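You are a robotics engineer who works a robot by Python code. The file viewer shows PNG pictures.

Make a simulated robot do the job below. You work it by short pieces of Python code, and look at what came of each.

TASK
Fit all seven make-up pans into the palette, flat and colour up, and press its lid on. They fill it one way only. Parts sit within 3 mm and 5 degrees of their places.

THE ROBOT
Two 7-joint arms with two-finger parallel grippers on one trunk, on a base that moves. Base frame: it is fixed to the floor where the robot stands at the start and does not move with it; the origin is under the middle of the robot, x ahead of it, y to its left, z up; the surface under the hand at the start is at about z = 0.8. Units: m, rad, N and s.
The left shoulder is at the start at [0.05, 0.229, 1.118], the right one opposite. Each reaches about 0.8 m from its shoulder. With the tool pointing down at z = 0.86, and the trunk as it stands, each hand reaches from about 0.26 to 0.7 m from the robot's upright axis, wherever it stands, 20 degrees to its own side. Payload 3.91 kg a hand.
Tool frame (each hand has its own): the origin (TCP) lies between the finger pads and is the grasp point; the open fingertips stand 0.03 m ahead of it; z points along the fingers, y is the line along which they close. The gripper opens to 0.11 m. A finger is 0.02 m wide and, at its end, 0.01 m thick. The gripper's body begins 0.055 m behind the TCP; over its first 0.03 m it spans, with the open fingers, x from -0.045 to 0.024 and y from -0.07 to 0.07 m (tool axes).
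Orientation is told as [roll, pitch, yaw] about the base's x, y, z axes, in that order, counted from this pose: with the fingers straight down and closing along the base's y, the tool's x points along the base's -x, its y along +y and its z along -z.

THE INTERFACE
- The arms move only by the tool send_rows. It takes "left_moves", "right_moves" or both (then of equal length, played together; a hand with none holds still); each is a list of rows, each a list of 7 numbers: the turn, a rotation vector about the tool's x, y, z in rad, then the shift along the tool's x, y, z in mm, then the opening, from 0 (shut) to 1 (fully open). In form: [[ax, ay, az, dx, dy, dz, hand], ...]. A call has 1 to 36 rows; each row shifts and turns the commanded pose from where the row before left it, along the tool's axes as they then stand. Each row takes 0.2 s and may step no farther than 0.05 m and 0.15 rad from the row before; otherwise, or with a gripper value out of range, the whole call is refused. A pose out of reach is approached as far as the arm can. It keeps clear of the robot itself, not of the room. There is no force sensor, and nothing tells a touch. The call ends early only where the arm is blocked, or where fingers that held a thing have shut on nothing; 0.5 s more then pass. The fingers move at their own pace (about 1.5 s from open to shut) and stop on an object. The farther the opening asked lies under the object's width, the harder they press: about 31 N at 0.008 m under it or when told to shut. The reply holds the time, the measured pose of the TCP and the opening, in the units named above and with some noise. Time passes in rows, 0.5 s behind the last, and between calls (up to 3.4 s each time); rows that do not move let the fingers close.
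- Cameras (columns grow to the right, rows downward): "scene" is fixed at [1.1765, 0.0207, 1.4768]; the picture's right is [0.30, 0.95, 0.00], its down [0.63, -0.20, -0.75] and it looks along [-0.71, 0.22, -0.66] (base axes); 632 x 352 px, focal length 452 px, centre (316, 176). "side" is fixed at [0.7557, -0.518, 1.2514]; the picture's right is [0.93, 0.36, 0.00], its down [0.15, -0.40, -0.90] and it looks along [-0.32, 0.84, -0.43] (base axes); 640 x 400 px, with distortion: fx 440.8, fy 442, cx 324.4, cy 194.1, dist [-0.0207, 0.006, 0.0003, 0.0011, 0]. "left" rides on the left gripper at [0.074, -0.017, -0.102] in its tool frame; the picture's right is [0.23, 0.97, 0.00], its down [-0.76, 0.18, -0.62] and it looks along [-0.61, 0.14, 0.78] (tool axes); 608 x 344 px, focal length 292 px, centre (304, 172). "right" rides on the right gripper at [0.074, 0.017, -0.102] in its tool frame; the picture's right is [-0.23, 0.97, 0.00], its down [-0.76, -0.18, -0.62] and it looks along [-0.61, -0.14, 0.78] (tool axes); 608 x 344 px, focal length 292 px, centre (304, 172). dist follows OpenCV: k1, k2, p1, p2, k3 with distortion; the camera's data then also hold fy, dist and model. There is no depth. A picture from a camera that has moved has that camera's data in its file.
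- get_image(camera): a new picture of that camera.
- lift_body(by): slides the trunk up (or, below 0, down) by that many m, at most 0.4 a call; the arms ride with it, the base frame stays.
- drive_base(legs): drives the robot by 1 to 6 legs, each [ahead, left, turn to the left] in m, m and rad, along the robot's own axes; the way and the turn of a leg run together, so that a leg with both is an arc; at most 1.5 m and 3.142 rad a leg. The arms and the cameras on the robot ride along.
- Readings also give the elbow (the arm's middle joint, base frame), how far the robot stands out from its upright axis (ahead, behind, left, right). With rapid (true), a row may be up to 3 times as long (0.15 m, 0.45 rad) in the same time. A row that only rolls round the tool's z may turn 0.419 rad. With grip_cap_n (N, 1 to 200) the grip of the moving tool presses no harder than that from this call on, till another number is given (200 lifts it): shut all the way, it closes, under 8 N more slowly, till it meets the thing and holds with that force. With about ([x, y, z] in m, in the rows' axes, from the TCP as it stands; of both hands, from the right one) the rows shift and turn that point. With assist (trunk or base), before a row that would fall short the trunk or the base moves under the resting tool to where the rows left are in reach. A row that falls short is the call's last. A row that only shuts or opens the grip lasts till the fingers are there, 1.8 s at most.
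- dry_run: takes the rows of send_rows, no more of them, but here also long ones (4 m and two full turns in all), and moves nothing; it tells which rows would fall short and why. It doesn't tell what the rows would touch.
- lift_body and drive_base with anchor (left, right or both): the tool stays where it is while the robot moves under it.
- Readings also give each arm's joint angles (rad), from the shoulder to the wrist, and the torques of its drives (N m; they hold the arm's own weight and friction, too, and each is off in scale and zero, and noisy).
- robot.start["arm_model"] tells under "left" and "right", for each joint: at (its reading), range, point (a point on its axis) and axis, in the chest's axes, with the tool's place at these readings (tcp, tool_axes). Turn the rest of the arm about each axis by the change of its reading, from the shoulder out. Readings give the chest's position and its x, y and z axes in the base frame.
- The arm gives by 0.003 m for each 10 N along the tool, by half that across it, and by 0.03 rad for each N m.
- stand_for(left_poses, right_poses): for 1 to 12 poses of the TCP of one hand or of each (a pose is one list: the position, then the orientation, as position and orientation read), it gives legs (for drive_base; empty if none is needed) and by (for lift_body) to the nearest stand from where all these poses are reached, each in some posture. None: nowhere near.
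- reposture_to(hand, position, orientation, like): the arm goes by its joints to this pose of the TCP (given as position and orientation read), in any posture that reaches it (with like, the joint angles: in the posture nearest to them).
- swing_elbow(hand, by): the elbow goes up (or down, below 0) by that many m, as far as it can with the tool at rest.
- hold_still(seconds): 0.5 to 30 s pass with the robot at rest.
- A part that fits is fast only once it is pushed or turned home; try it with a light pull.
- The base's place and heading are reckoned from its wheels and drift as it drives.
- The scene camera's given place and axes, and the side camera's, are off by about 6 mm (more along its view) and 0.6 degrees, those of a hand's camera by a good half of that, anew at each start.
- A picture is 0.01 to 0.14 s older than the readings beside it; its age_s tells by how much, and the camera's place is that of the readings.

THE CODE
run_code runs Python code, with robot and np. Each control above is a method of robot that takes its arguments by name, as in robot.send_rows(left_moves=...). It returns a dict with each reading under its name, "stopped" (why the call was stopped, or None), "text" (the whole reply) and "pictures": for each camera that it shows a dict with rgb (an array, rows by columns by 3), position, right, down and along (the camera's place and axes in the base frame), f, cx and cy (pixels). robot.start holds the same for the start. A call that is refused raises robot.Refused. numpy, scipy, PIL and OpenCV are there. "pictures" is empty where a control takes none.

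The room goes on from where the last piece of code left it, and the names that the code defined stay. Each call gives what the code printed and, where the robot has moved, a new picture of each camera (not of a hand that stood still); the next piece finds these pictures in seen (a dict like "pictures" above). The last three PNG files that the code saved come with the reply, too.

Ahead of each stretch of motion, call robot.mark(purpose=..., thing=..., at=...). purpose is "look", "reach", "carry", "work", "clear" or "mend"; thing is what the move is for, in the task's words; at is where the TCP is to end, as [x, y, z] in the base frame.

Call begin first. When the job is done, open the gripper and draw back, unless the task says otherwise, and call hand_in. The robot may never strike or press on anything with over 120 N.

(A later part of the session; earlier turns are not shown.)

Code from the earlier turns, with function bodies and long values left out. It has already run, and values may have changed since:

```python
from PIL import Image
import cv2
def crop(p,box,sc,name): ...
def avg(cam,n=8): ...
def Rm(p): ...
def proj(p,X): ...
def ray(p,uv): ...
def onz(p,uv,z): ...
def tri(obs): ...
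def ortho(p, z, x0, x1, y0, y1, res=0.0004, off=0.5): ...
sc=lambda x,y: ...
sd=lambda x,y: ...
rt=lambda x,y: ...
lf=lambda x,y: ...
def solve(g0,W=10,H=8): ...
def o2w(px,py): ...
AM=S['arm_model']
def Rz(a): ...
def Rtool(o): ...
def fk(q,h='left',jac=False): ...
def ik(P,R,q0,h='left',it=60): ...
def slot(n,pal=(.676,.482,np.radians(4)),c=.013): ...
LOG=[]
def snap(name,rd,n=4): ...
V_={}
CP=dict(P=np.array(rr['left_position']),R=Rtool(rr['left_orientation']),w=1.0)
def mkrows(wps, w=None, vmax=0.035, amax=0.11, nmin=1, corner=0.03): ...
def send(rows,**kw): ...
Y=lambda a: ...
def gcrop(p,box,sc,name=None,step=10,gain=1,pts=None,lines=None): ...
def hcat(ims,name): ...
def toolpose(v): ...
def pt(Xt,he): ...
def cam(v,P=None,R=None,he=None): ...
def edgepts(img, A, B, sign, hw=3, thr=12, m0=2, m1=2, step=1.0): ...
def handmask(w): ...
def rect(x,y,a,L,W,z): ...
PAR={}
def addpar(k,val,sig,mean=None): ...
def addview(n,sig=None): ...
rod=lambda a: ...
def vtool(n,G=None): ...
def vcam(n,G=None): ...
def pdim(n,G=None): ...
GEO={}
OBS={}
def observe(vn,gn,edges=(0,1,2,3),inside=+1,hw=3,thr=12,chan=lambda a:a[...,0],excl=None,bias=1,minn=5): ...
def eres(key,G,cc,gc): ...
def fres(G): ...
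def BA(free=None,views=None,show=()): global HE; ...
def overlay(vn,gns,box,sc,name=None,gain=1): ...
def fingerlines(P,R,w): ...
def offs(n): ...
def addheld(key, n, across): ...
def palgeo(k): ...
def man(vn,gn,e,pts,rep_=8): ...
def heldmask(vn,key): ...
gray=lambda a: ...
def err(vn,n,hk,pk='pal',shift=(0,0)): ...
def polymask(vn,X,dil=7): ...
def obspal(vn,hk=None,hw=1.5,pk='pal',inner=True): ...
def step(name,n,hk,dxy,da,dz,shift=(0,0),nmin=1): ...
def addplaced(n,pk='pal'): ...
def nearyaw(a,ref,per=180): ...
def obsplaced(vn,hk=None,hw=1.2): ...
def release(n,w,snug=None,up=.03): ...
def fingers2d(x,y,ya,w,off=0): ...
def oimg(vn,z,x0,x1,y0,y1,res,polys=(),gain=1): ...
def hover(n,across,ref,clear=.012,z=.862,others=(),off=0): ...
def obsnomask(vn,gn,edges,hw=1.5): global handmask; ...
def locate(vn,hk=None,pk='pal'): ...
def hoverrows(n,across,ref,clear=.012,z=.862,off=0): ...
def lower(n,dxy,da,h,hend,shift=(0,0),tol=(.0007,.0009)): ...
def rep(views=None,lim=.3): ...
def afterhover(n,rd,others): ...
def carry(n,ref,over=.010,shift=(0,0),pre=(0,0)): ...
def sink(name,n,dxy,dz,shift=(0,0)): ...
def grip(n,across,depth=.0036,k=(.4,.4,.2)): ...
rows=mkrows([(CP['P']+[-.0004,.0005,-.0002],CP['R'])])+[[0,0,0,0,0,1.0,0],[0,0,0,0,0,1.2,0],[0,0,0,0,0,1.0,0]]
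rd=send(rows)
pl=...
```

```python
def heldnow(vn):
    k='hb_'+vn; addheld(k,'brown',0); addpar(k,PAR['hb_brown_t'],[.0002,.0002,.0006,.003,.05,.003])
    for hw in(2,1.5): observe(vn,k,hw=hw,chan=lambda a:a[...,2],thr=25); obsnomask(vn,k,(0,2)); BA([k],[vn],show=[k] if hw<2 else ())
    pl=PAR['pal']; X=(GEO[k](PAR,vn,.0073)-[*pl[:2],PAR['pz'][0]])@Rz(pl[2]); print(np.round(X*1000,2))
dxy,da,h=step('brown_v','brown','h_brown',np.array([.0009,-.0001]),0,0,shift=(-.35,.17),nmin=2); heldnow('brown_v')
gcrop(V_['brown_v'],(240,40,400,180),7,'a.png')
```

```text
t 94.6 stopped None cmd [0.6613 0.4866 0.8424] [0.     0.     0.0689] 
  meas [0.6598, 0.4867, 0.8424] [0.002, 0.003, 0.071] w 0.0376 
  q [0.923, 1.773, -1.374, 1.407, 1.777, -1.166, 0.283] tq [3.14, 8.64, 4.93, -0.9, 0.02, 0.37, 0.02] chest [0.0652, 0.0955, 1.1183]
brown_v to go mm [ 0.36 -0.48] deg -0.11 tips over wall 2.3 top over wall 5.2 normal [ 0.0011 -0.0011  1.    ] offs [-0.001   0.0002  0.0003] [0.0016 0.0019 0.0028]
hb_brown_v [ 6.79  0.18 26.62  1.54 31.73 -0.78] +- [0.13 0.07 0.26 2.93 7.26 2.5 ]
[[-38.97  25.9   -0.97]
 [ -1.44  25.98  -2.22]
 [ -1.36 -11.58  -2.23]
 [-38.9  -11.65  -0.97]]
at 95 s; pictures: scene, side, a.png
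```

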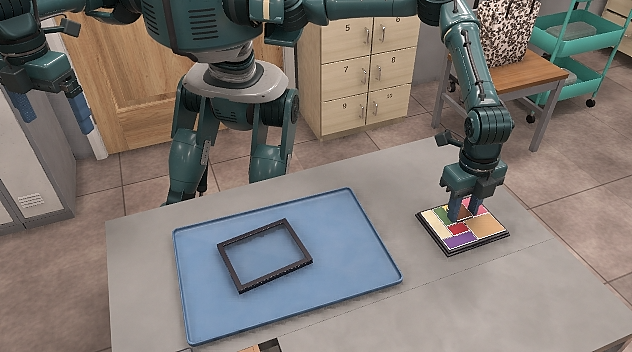

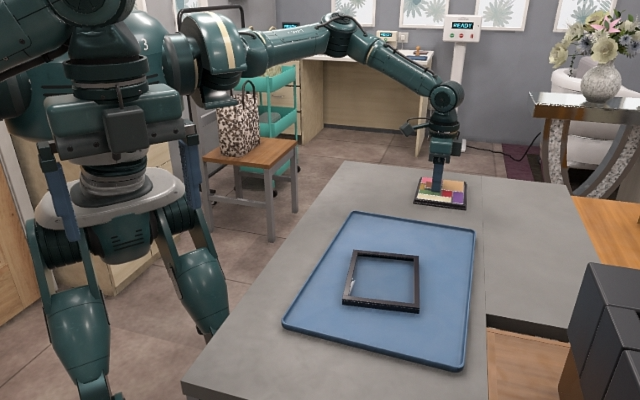

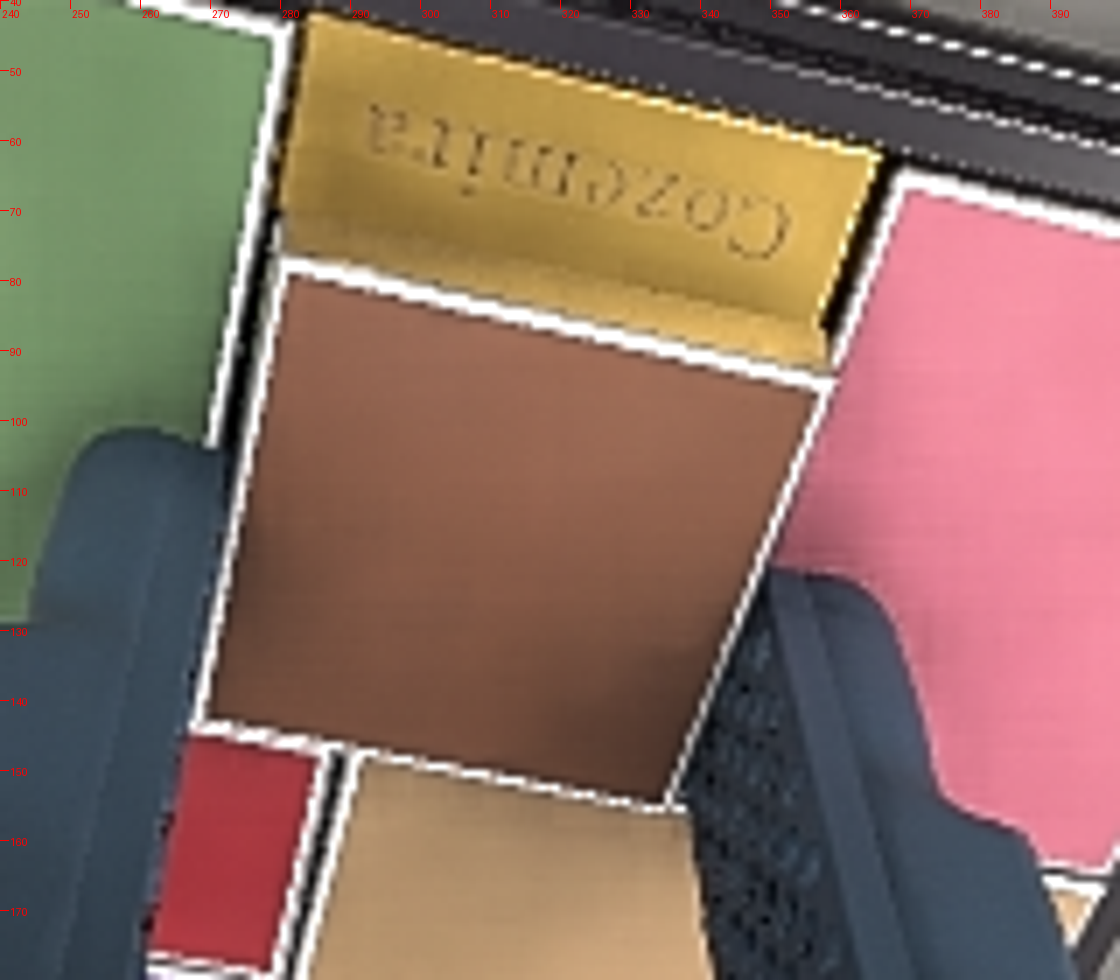

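```python
robot.mark(purpose='mend',thing='brown make-up pan',at=[*map(float,CP['P']+[0,0,.0008])])
dxy,da,h=step('brown_w','brown','h_brown',np.array([0,-.0001]),0,.0008,shift=(-.35,.17),nmin=2); heldnow('brown_w')
gcrop(V_['brown_w'],(240,40,400,180),7,'a.png')
```

```text
t 95.1 stopped None cmd [0.6613 0.4865 0.8432] [0.     0.     0.0689] 
  meas [0.6621, 0.4851, 0.8429] [0.002, 0.001, 0.071] w 0.0376 
  q [0.925, 1.773, -1.372, 1.408, 1.775, -1.164, 0.284] tq [3.82, 8.28, 5.57, -1.59, -0.06, 0.04, 0.05] chest [0.066, 0.0941, 1.1188]
brown_w to go mm [-0.51 -0.01] deg -0.07 tips over wall 2.2 top over wall 5.2 normal [-0.0011 -0.0005  1.    ] offs [-0.0002 -0.0002 -0.0006] [ 0.001  -0.0003  0.0022]
hb_brown_w [ 6.78  0.17 26.72  1.03 33.66 -0.65] +- [0.13 0.07 0.26 2.91 6.94 2.49]
[[-38.12  25.38  -1.14]
 [ -0.59  25.42  -2.39]
 [ -0.54 -12.13  -2.39]
 [-38.07 -12.18  -1.14]]
at 95 s; pictures: scene, side, a.png
```

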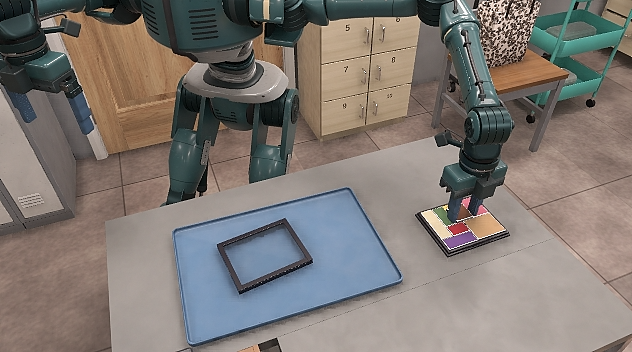

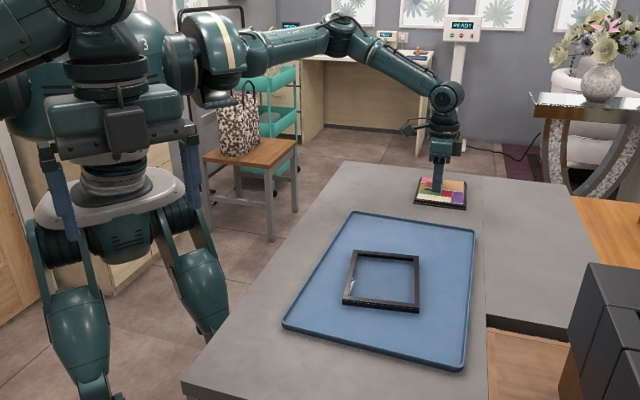

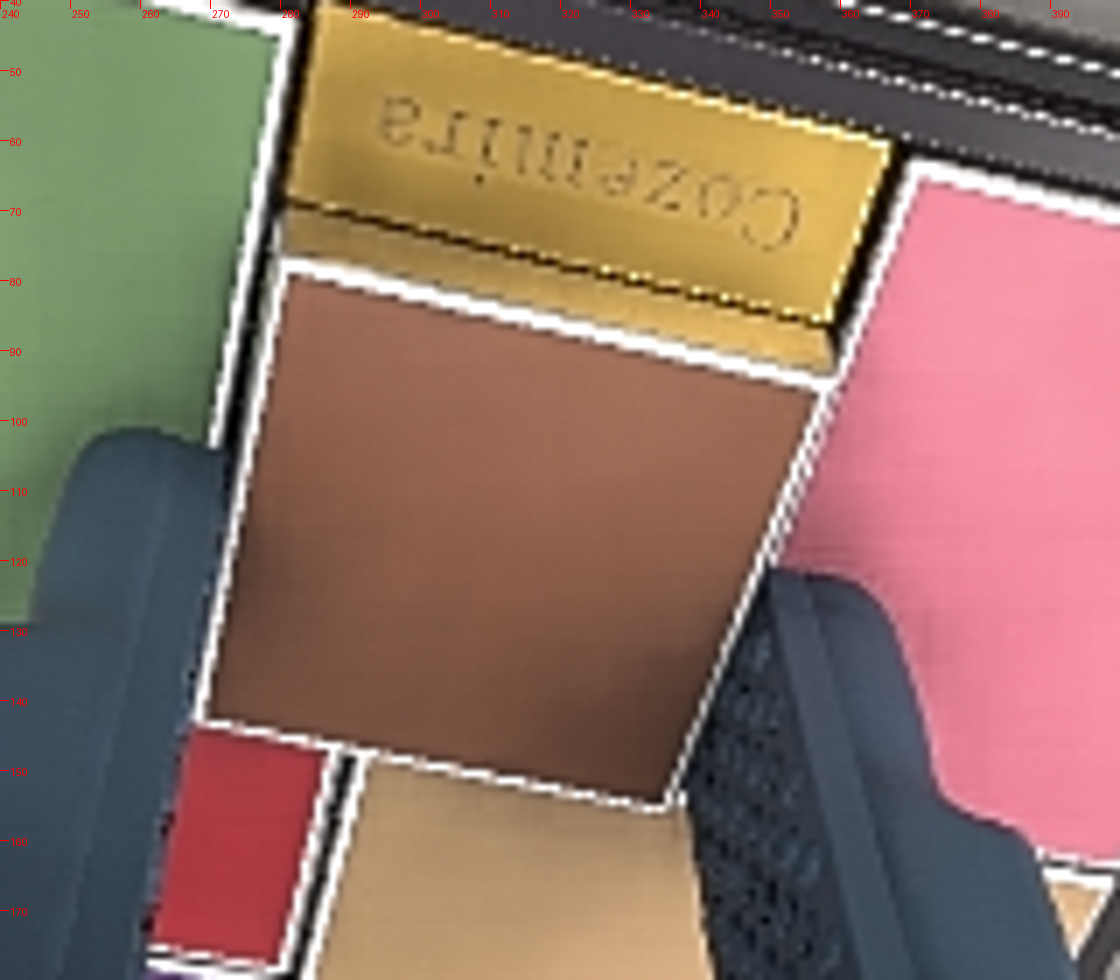

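```python
for k in [k for k in OBS if k[1].startswith('hb_')]: del OBS[k]
for k in [k for k in PAR if k.startswith('hb_')]: del PAR[k]
release('brown',.41,up=.04)
gcrop(V_['brown_u'],(150,0,460,210),5,'a.png',20)
```

```text
t 97.1 stopped None cmd [0.6613 0.4865 0.8832] [0.     0.     0.0689] 
  meas [0.6606, 0.4861, 0.8824] [0.001, 0.0, 0.072] w 0.0448 
  q [0.946, 1.819, -1.286, 1.438, 1.763, -1.271, 0.291] tq [3.44, 8.71, 5.55, -1.3, 0.07, -0.1, -0.03] chest [0.0659, 0.094, 1.1189]
he [ 1.85 -2.05 -1.74  2.85  1.57  1.56] +- [0.12 0.1  0.25 0.43 0.52 0.52]
cell [12.99  1.42] +- [0.01 0.04]
pal [673.91 480.87  70.35] +- [0.1  0.09 0.7 ]
pdim [104.56 130.55   3.94   2.82] +- [0.13 0.15 0.07 0.07]
pz [810.19   5.98   6.13  10.33] +- [0.25 0.1  0.14 0.18]
ztray [810.36] +- [0.27]
proud [1.45] +- [0.09]
v_brown_u [ 0.18  0.11 -1.   -0.45 -0.24  0.08] +- [0.1  0.11 0.12 0.72 0.73 0.53]
p_tan [-0.57  0.31 -4.15] +- [0.03 0.03 0.92]
p_cream [-0.3  -0.19  1.21] +- [0.04 0.04 0.73]
p_purple [-0.22 -0.27  4.75] +- [0.04 0.04 1.15]
p_green [0.03 0.22 2.93] +- [0.04 0.03 1.2 ]
p_red [0.24 0.16 5.72] +- [0.04 0.04 2.46]
p_pink [-0.59 -0.08  1.97] +- [0.05 0.05 1.53]
p_brown [-0.36  0.38  4.47] +- [0.08 0.08 4.8 ]
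('brown_u', 'p_cream', 3) 19 med 0.34 sd 0.11
('brown_u', 'p_green', 0) 82 med 0.99 sd 0.17
('brown_u', 'p_green', 1) 37 med 1.23 sd 0.15
('brown_u', 'p_pink', 2) 80 med 0.32 sd 0.19
at 97 s; pictures: scene, left, side, a.png
```

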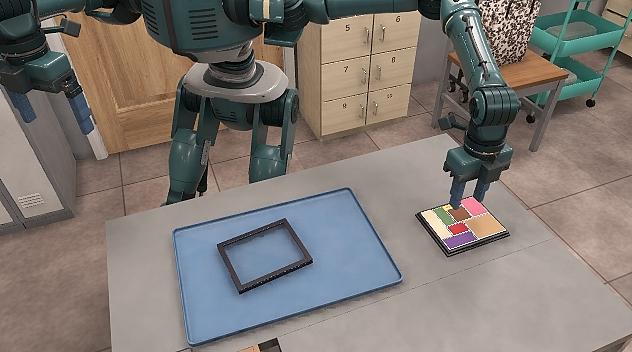

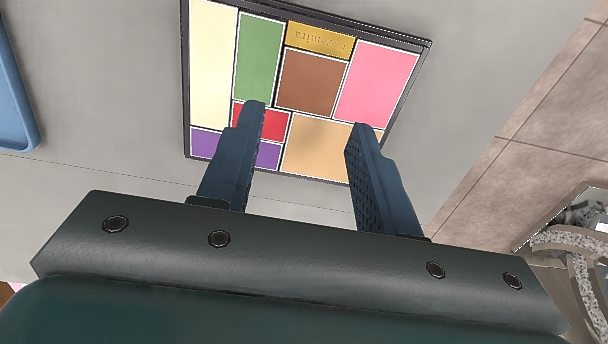

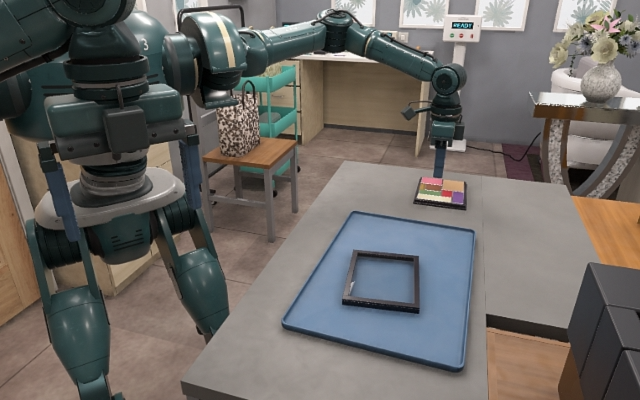

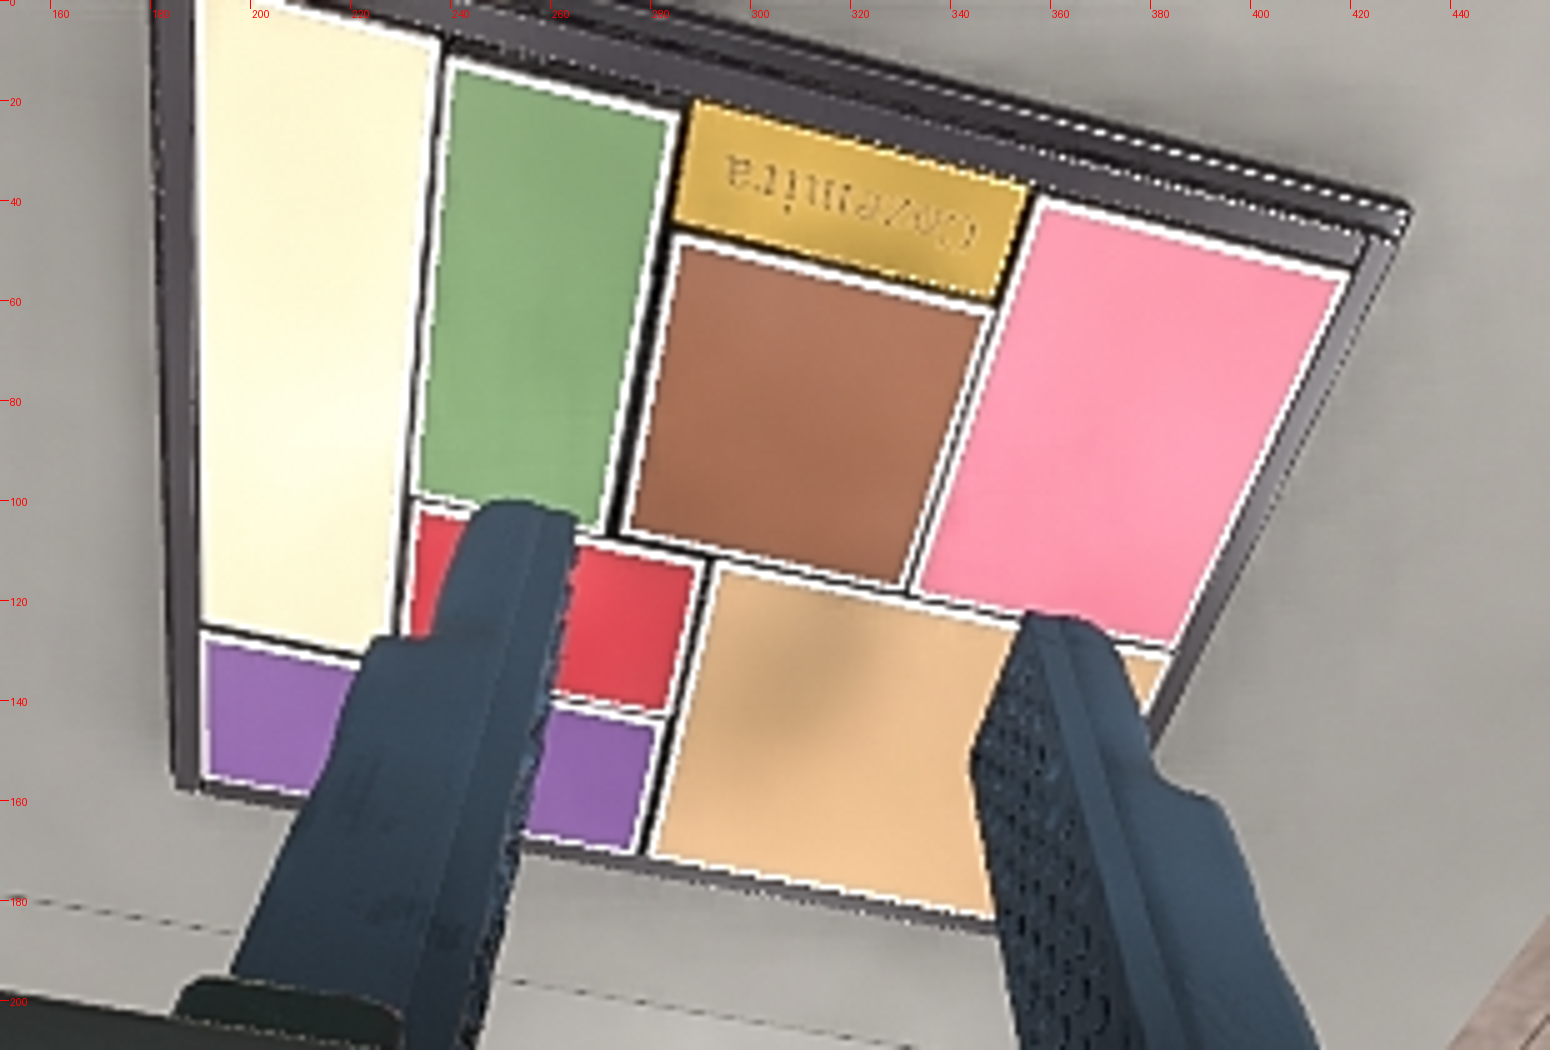

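```python
for k in [k for k in OBS if k[0]=='brown_u' and k[1]=='p_green']: del OBS[k]
for n in('brown','green','pink'):
    k='f_'+n; addpar(k,np.zeros(6),[.002,.002,.003,.1,.1,.03]); X0=GEO['p_'+n](PAR,0)
    GEO[k]=lambda G,vn,k=k,X0=X0:(X0-X0.mean(0))@rod(G[k][3:]).T+X0.mean(0)+G[k][:3]
    for hw in(1.8,1.2): observe('brown_u',k,hw=hw,chan=gray,thr=25); BA([k],['brown_u'],show=[k] if hw<1.5 else ())
    del PAR[k]
    for kk in [kk for kk in OBS if kk[1]==k]: del OBS[kk]
addpar('lid',[.6305,.0865,.19],[.005,.005,.03]); addpar('ldim',[.1175,.1435,.0088],[.002,.002,.001]); addpar('lz',[.8145,.0115,.003],[.002,.002,.002])
def lidgeo(k,T):
    GEO[k+'_ot']=lambda G,vn:T(G,vn,rect(0,0,0,*G['ldim'][:2],0))
    GEO[k+'_ob']=lambda G,vn:T(G,vn,rect(0,0,0,*G['ldim'][:2],-G['lz'][1]))
    GEO[k+'_it']=lambda G,vn:T(G,vn,rect(0,0,0,*(G['ldim'][:2]-2*G['ldim'][2]),0))
    GEO[k+'_ib']=lambda G,vn:T(G,vn,rect(0,0,0,*(G['ldim'][:2]-2*G['ldim'][2]),-G['lz'][2]))
lidgeo('lid',lambda G,vn,X:X@Rz(G['lid'][2]).T+[*G['lid'][:2],G['lz'][0]])
blue=lambda a:a[...,2]
def obslid(vn,k='lid',hw=2,chan=blue,inner=True,excl=None):
    c=vcam(vn); X=GEO[k+'_ot'](PAR,vn)
    for e in range(4):
        m=(X[e]+X[(e+1)%4])/2; out=m-X.mean(0); out/=np.linalg.norm(out); val=(m-c['position'])@out
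        observe(vn,k+('_ot' if val>0 else '_ob'),(e,),-1,hw,chan=chan,thr=18,excl=excl)
        if val<0 and inner: observe(vn,k+'_it',(e,),1,hw,chan=chan,thr=18,excl=excl)
LV=['v0','tan_h','cream_h','cream_g','purple_h','purple_g','green_h','green_g','brown_h','brown_g']
for hw in(4,2,1.5):
    for vn in LV: obslid(vn,hw=hw)
    BA(['lid','ldim','lz']+['v_'+v for v in LV if v.endswith('_g')],LV,show=['lid','ldim','lz'] if hw<2 else ())
rep(LV)
c=vcam('cream_g'); X=GEO['lid_it'](PAR,0)
gcrop(c,(0,160,70,230),14,'a.png',gain=2,lines=[proj(c,(X-[0,0,dz])[[1,2]]) for dz in(0,.003,.006)])
c=vcam('green_g'); gcrop(c,(0,0,200,200),6,'b.png',gain=1.8)
c=vcam('purple_g'); gcrop(c,(20,0,200,110),8,'c.png',gain=1.8)
```

```text
f_brown [ 0.05  0.04 -0.16 -4.42 -5.67 -0.56] +- [ 0.26  0.11  0.7  22.77 13.19  6.17]
f_green [  0.57  -0.54   0.16 -14.38  10.2   -3.67] +- [ 0.27  0.08  0.94 48.85 14.32  4.51]
f_pink [ 0.05  0.23 -0.25 -7.41 -0.73  2.56] +- [ 0.22  0.26  0.73 13.27 12.97  4.8 ]
lid [630.02  87.05 187.29] +- [0.06 0.05 0.69]
ldim [119.3  144.82   9.56] +- [0.17 0.22 0.2 ]
lz [814.36  10.9    3.  ] +- [0.13 0.3  2.  ]
('v0', 't_purple', 2) 41 med -0.40 sd 0.04
('tan_h', 't_green', 0) 11 med -0.39 sd 0.26
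('tan_h', 't_brown', 3) 33 med -0.36 sd 0.62
('v0', 'pal_it', 3) 16 med 0.52 sd 0.30
('v0', 'pal_it', 1) 16 med 0.41 sd 0.13
('cream_h', 't_cream', 0) 119 med 0.08 sd 0.46
('cream_g', 'h_cream', 0) 77 med 0.09 sd 0.52
('v0', 'lid_it', 0) 64 med 0.31 sd 0.19
at 97 s; pictures: a.png, b.png, c.png
```

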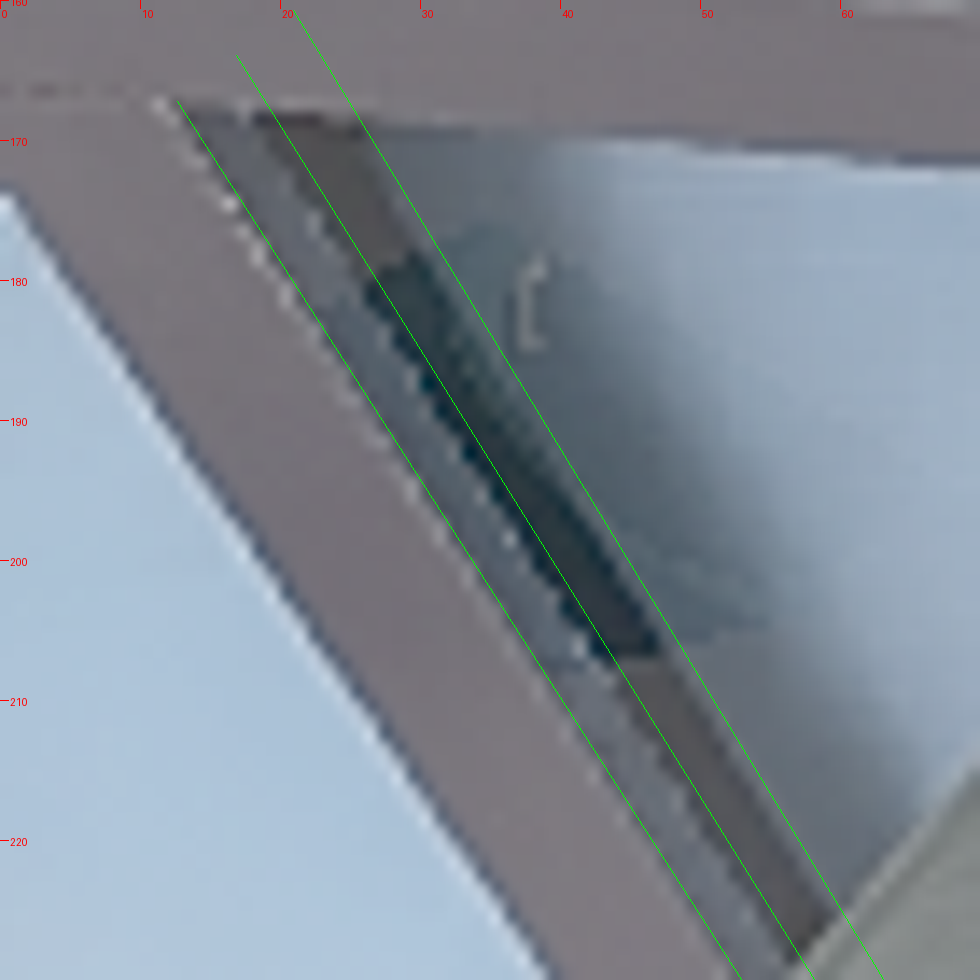

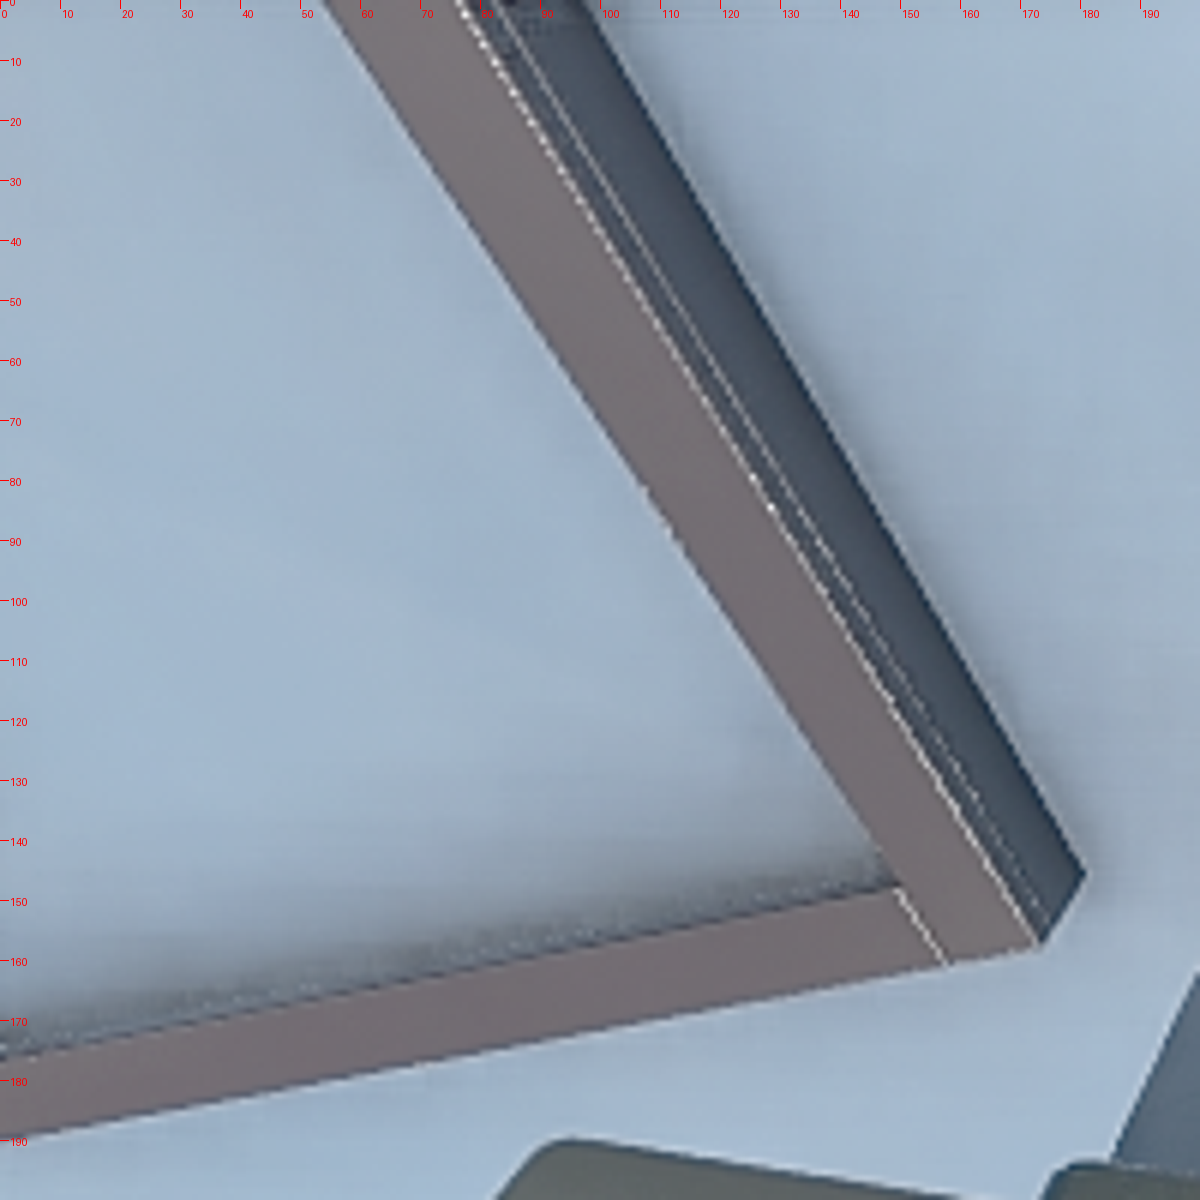

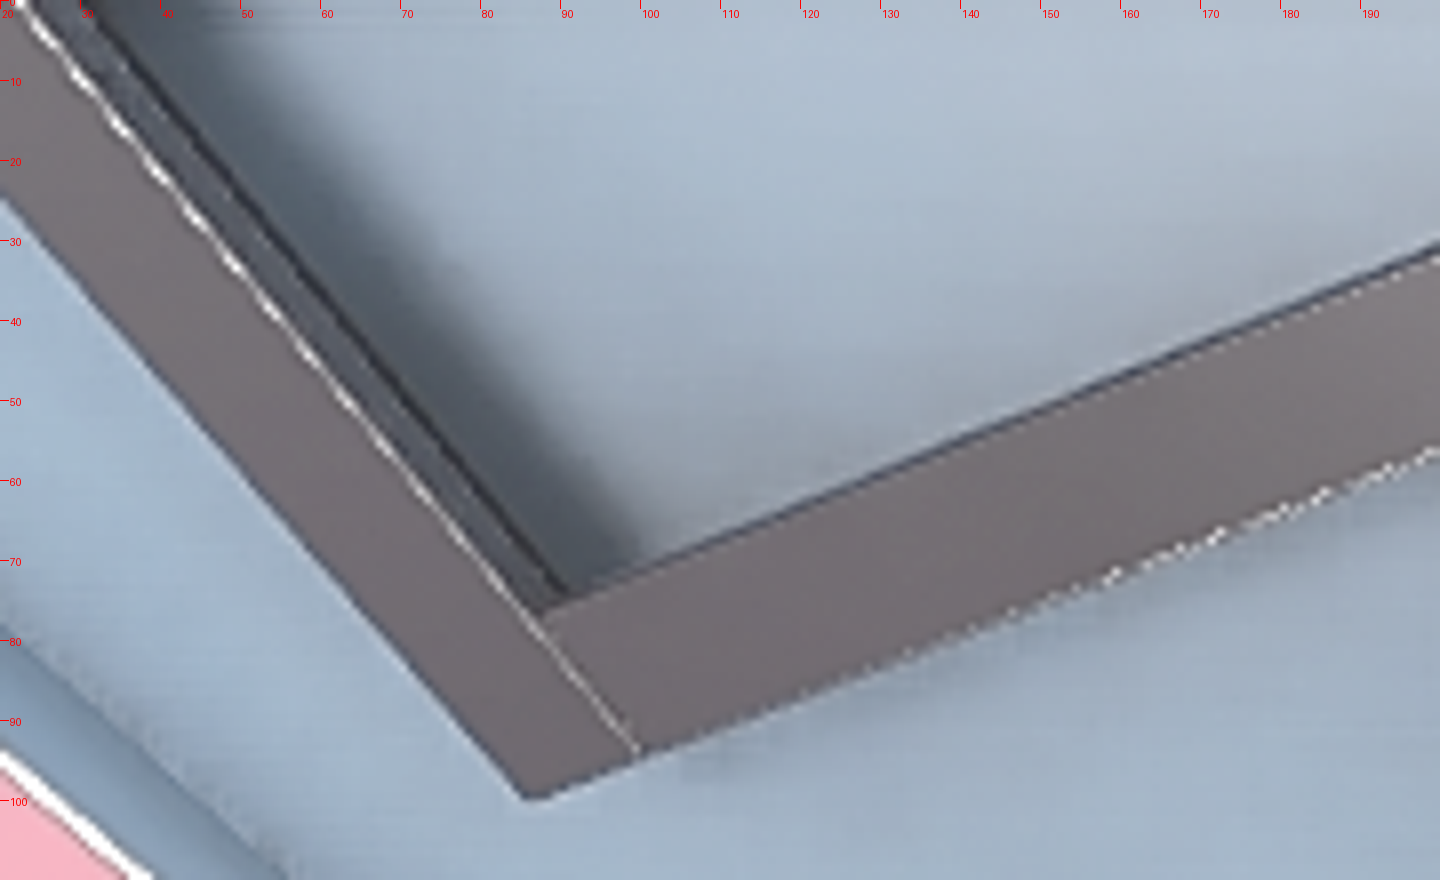

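```python
def enh(v,box,sc,lo,hi):
    a=v['rgbf'][box[1]:box[3],box[0]:box[2]]; a=np.clip((a-lo)/(hi-lo),0,1)*255
    return Image.fromarray(a.astype(np.uint8)).resize(((box[2]-box[0])*sc,(box[3]-box[1])*sc),Image.BICUBIC)
hcat([enh(V_['cream_g'],(5,160,70,230),12,5,55),enh(V_['cream_h'],(35,135,100,205),12,5,55)],'a.png')
# unwrap the near inner face: rows = depth below the top, columns = along the wall
out=[]
for vn in('cream_g','cream_h'):
    c=vcam(vn); X=GEO['lid_it'](PAR,0); ss=np.linspace(0,.6,1200); dz=np.linspace(-.002,.010,360)
    G=X[1]+(X[2]-X[1])*ss[None,:,None]-dz[:,None,None]*np.array([0,0,1.]); uv=(proj(c,G)-.5).astype(np.float32)
    im=cv2.remap(V_[vn]['rgbf'].astype(np.float32),uv[...,0],uv[...,1],cv2.INTER_LINEAR); im=cv2.blur(im,(41,1)); im=np.clip((im-5)/55,0,1)*255
    for z in(0,.001,.002,.003): im[np.argmin(abs(dz-z)),:60]=[255,0,0]
    out.append(im.astype(np.uint8))
Image.fromarray(np.vstack(out)).save('b.png')
gcrop(V_['red_g'],(165,0,495,50),5,'c.png',gain=1.5)
```

```text
at 97 s; pictures: a.png, b.png, c.png
```

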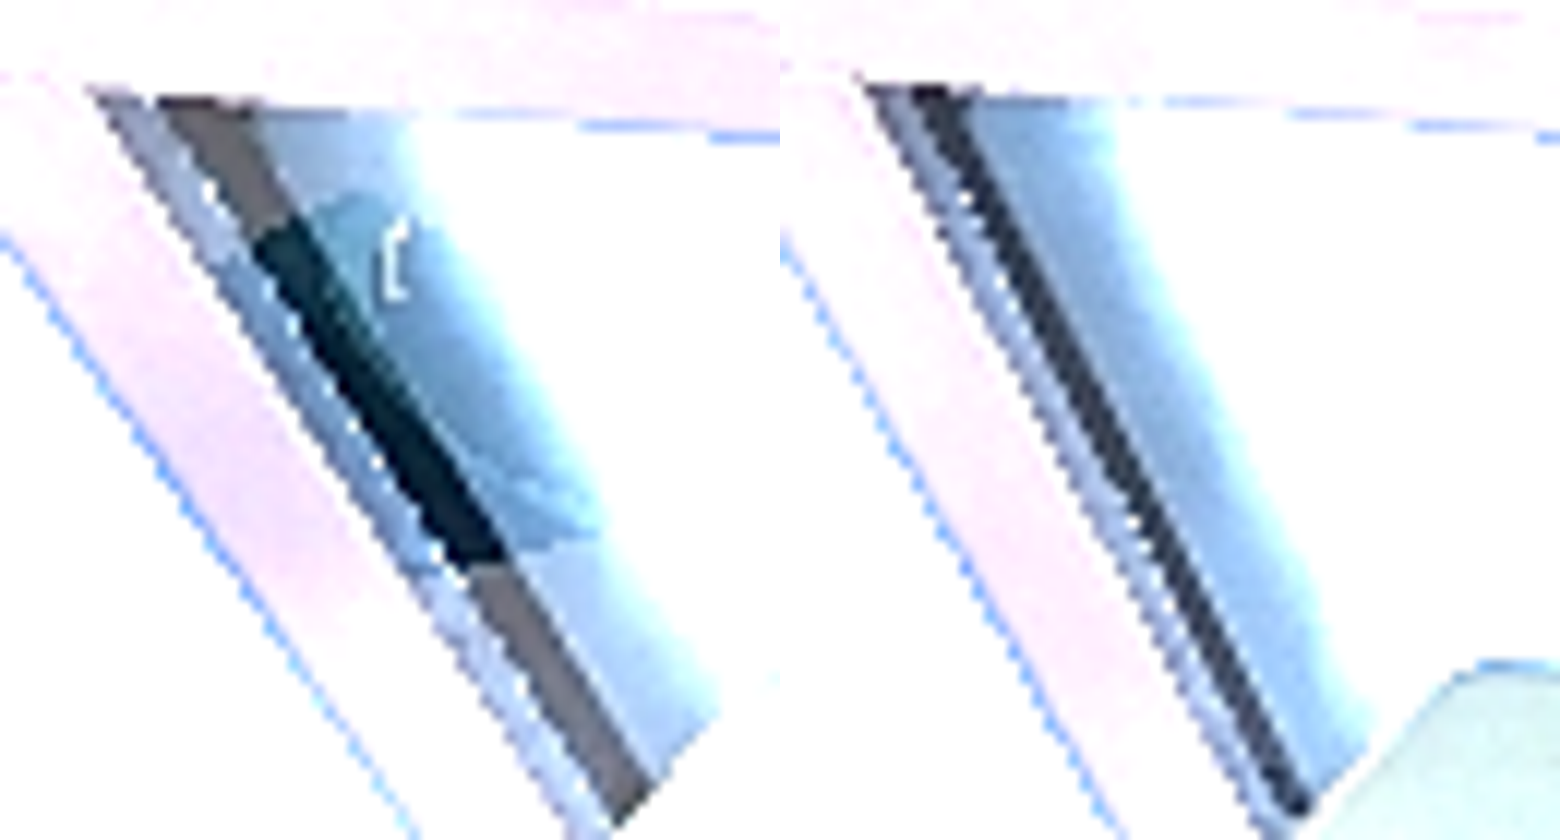

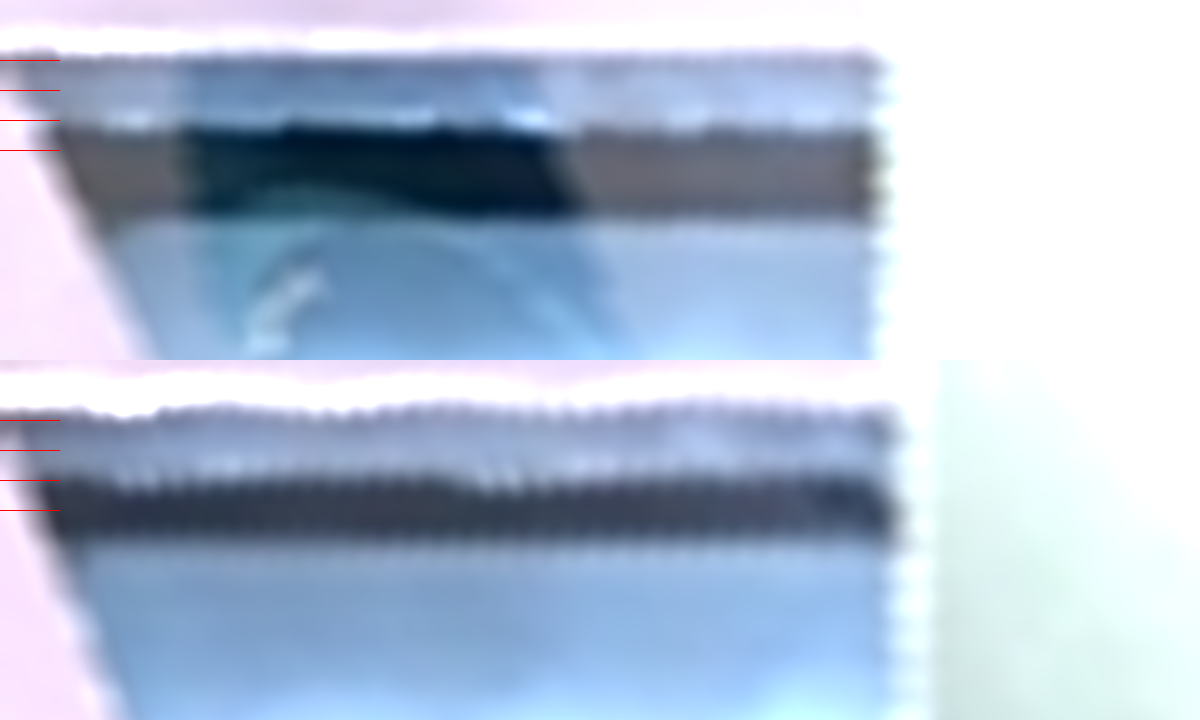

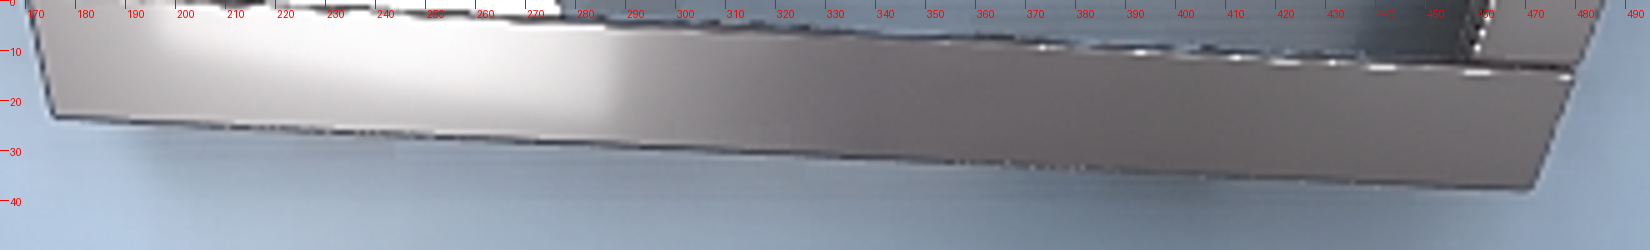

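```python
s_=vcam('scene'); d_=vcam('side')
for nm,uv in dict(chair1=(480,162),chair2=(436,126),chair3=(532,148),cab1=(322,140),cab2=(408,115),wheel=(463,98),door=(200,133)).items(): print(nm,onz(s_,np.array(uv,float),0))
for nm,uv in dict(chair1=(272,239),chair2=(294,210),cab=(181,227),wheel=(196,207)).items(): print(nm,onz(d_,np.array(uv,float),0))
for X in(.67,.72,.77,.82,.90):
    print(X,robot.stand_for(left_poses=[[X,.57,.84,0,0,-1.5]],right_poses=[[X+.01,.395,.84,0,0,1.64]])['text'].replace('\n',' '))
def lidpose(h,c,a,gap,ztip,tilt=4):
    sg=1 if h=='left' else -1; u=Rz(a)@np.array([0,sg,0.]); R=rod(Rz(a)@np.array([-sg*np.radians(tilt),0,0]))@Rtool([0,0,a-sg*np.pi/2])
    tip=np.r_[c,ztip]+u*(PAR['ldim'][1]/2+gap); return tip-R@np.array([-.01,0,.03]),R
for base,c,a in(((.066,.094,.07),PAR['lid'][:2],PAR['lid'][2]),((.066,.06,.07),PAR['lid'][:2],PAR['lid'][2]),((.10,.45,.07),PAR['pal'][:2],PAR['pal'][2])):
    B=Rz(base[2]); ch=np.array([*base[:2],1.119])
    for h,q0 in(('left',[1.2,.8,-1.4,1.4,1.4,-1.4,0]),('right',AM['right']['at'])):
        P,R=lidpose(h,c,a,0,.808); q,e,mg,el=ik(B.T@(P-ch),B.T@R,q0,h); print(base,h,P,R[:,2],np.round(q,2),round(e,4),B@el+ch)
print(LOG[-1][0]['text'])
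```

```text
chair1 [-0.2782  1.3488  0.    ]
chair2 [-0.6332  1.2921  0.    ]
chair3 [-0.295   1.6753  0.    ]
cab1 [-0.707   0.6385  0.    ]
cab2 [-0.7833  1.1918  0.    ]
wheel [-0.8484  1.5956  0.    ]
door [-0.9795  0.0118  0.    ]
chair1 [-0.2552  1.3231  0.    ]
chair2 [-0.2868  1.682   0.    ]
cab [-0.8047  1.2506  0.    ]
wheel [-0.8773  1.4948  0.    ]
0.67 legs: [[-0.075, 0.975, 0.0], [0.0, 0.0, -0.262]] by: -0.1
0.72 legs: [[-0.075, 0.975, 0.0], [0.0, 0.0, -0.262]] by: 0.0
0.77 legs: [[-0.075, 0.975, 0.0], [0.0, 0.0, -0.262]] by: 0.0
0.82 legs: [[0.0, 1.05, 0.0], [0.0, 0.0, -0.262]] by: -0.1
0.9 legs: [[0.0, 1.05, 0.0]] by: 0.0
(0.066, 0.094, 0.07) left [0.6143 0.1701 0.8372] [ 0.013  -0.0685 -0.9976] [ 1.36  0.21 -1.52  1.11  1.42 -1.43 -0.55] 0.0 [0.397  0.3913 1.0562]
(0.066, 0.094, 0.07) right [0.6457 0.0041 0.8372] [-0.013   0.0685 -0.9976] [ 1.44  0.39 -1.65  1.12 -1.57  1.36 -3.  ] 0.3291 [ 0.4296 -0.2094  1.078 ]
(0.066, 0.06, 0.07) left [0.6143 0.1701 0.8372] [ 0.013  -0.0685 -0.9976] [ 1.36  0.3  -1.52  1.16  1.43 -1.42 -0.59] 0.0 [0.3901 0.3838 1.0571]
(0.066, 0.06, 0.07) right [0.6457 0.0041 0.8372] [-0.013   0.0685 -0.9976] [ 1.44  0.3  -1.65  1.06 -1.57  1.36 -3.  ] 0.3203 [ 0.4354 -0.2159  1.0769]
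(0.1, 0.45, 0.07) left [0.668  0.5651 0.8372] [ 0.0049 -0.0696 -0.9976] [ 1.36  0.25 -1.49  1.03  1.43 -1.44 -0.79] 0.0 [0.4283 0.7586 1.0562]
(0.1, 0.45, 0.07) right [0.6799 0.3966 0.8372] [-0.0049  0.0696 -0.9976] [ 1.44  0.3  -1.65  1.06 -1.57  1.35 -3.  ] 0.2828 [0.4697 0.175  1.0778]
t: 97.1
left_position: [0.6606, 0.4861, 0.8824]
left_orientation: [0.001, 0.0, 0.072]
left_gripper_width: 0.0448
left_joint angles: [0.946, 1.819, -1.286, 1.438, 1.763, -1.271, 0.291]
left_joint torques: [3.44, 8.71, 5.55, -1.3, 0.07, -0.1, -0.03]
left_elbow: [0.3727, 0.5283, 1.1588]
right_position: [0.4279, -0.2103, 1.0618]
right_orientation: [0.0, 0.0, -0.606]
right_gripper_width: 0.1099
right_joint angles: [1.614, 0.271, -1.199, 1.463, -1.571, 1.957, -1.941]
right_joint torques: [13.64, 0.62, 7.5, -1.41, 0.08, 0.13, -0.09]
right_elbow: [0.1877, -0.3458, 1.1392]
left joints allow a turn about the tool's z of: [3.142, -2.618]
trunk travel left (down, up): [-0.338, 0.165]
robot x, y, heading: [0.0668, 0.0959, -0.609]
stands out: [0.517, 0.295, 0.72, 0.363]
chest position: [0.0659, 0.094, 1.1189]
chest axes: [[0.8215, -0.5703, 0.0], [0.5703, 0.8215, 0.0001], [0.0, 0.0, 1.0]]
at 97 s; pictures: scene, side
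```

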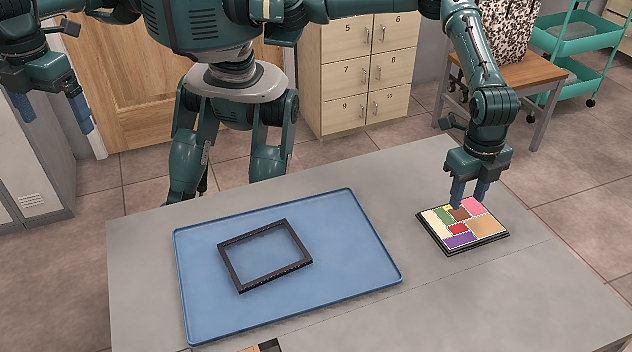

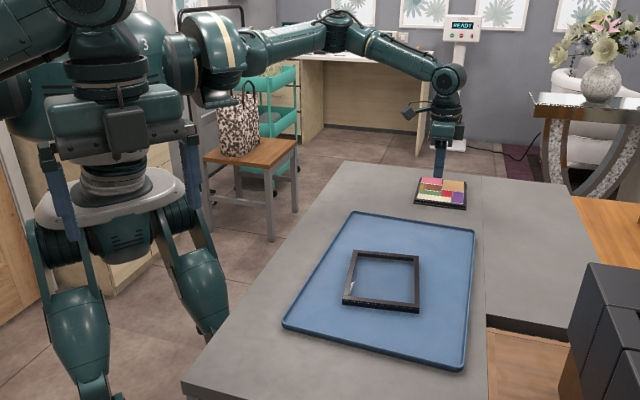

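```python
def standw(r_):
    if not r_.get('legs') and r_.get('legs')!=[]: return r_['text']
    p_=np.array([.0665,.095]);hd=-.6075
    for a,b,t in r_['legs']: p_=p_+Rz(hd)[:2,:2]@[a,b]; hd+=t
    return np.round(p_,3),round(np.degrees(hd)),r_['by']
for yy in(.48,.087):
  for X in(.60,.64,.67,.70,.73,.77):
    print(yy,X,standw(robot.stand_for(left_poses=[[X,yy+.085,.84,0,0,-1.5]],right_poses=[[X+.01,yy-.085,.84,0,0,.07]])))
F3={c:avg(c,2) for c in ['scene','side']}
hcat([gcrop(F3['scene'],(150,60,310,220),5,gain=1.4),gcrop(F3['side'],(20,200,250,400),4,gain=1.4)],'a.png')
```

```text
0.48 0.6 (array([0.561, 0.938]), -65, 0.0)
0.48 0.64 (array([0.561, 0.938]), -50, -0.1)
0.48 0.67 (array([0.561, 0.938]), -50, -0.1)
0.48 0.7 (array([0.561, 0.938]), -50, -0.1)
0.48 0.73 (array([0.561, 0.938]), -50, 0.0)
0.48 0.77 (array([0.561, 0.938]), -50, 0.0)
0.087 0.6 (array([0.066, 0.095]), -5, -0.1)
0.087 0.64 (array([0.066, 0.095]), -5, -0.1)
0.087 0.67 legs: None
by: None
0.087 0.7 legs: None
by: None
0.087 0.73 legs: None
by: None
0.087 0.77 legs: None
by: None
at 97 s; pictures: scene, side, a.png
```

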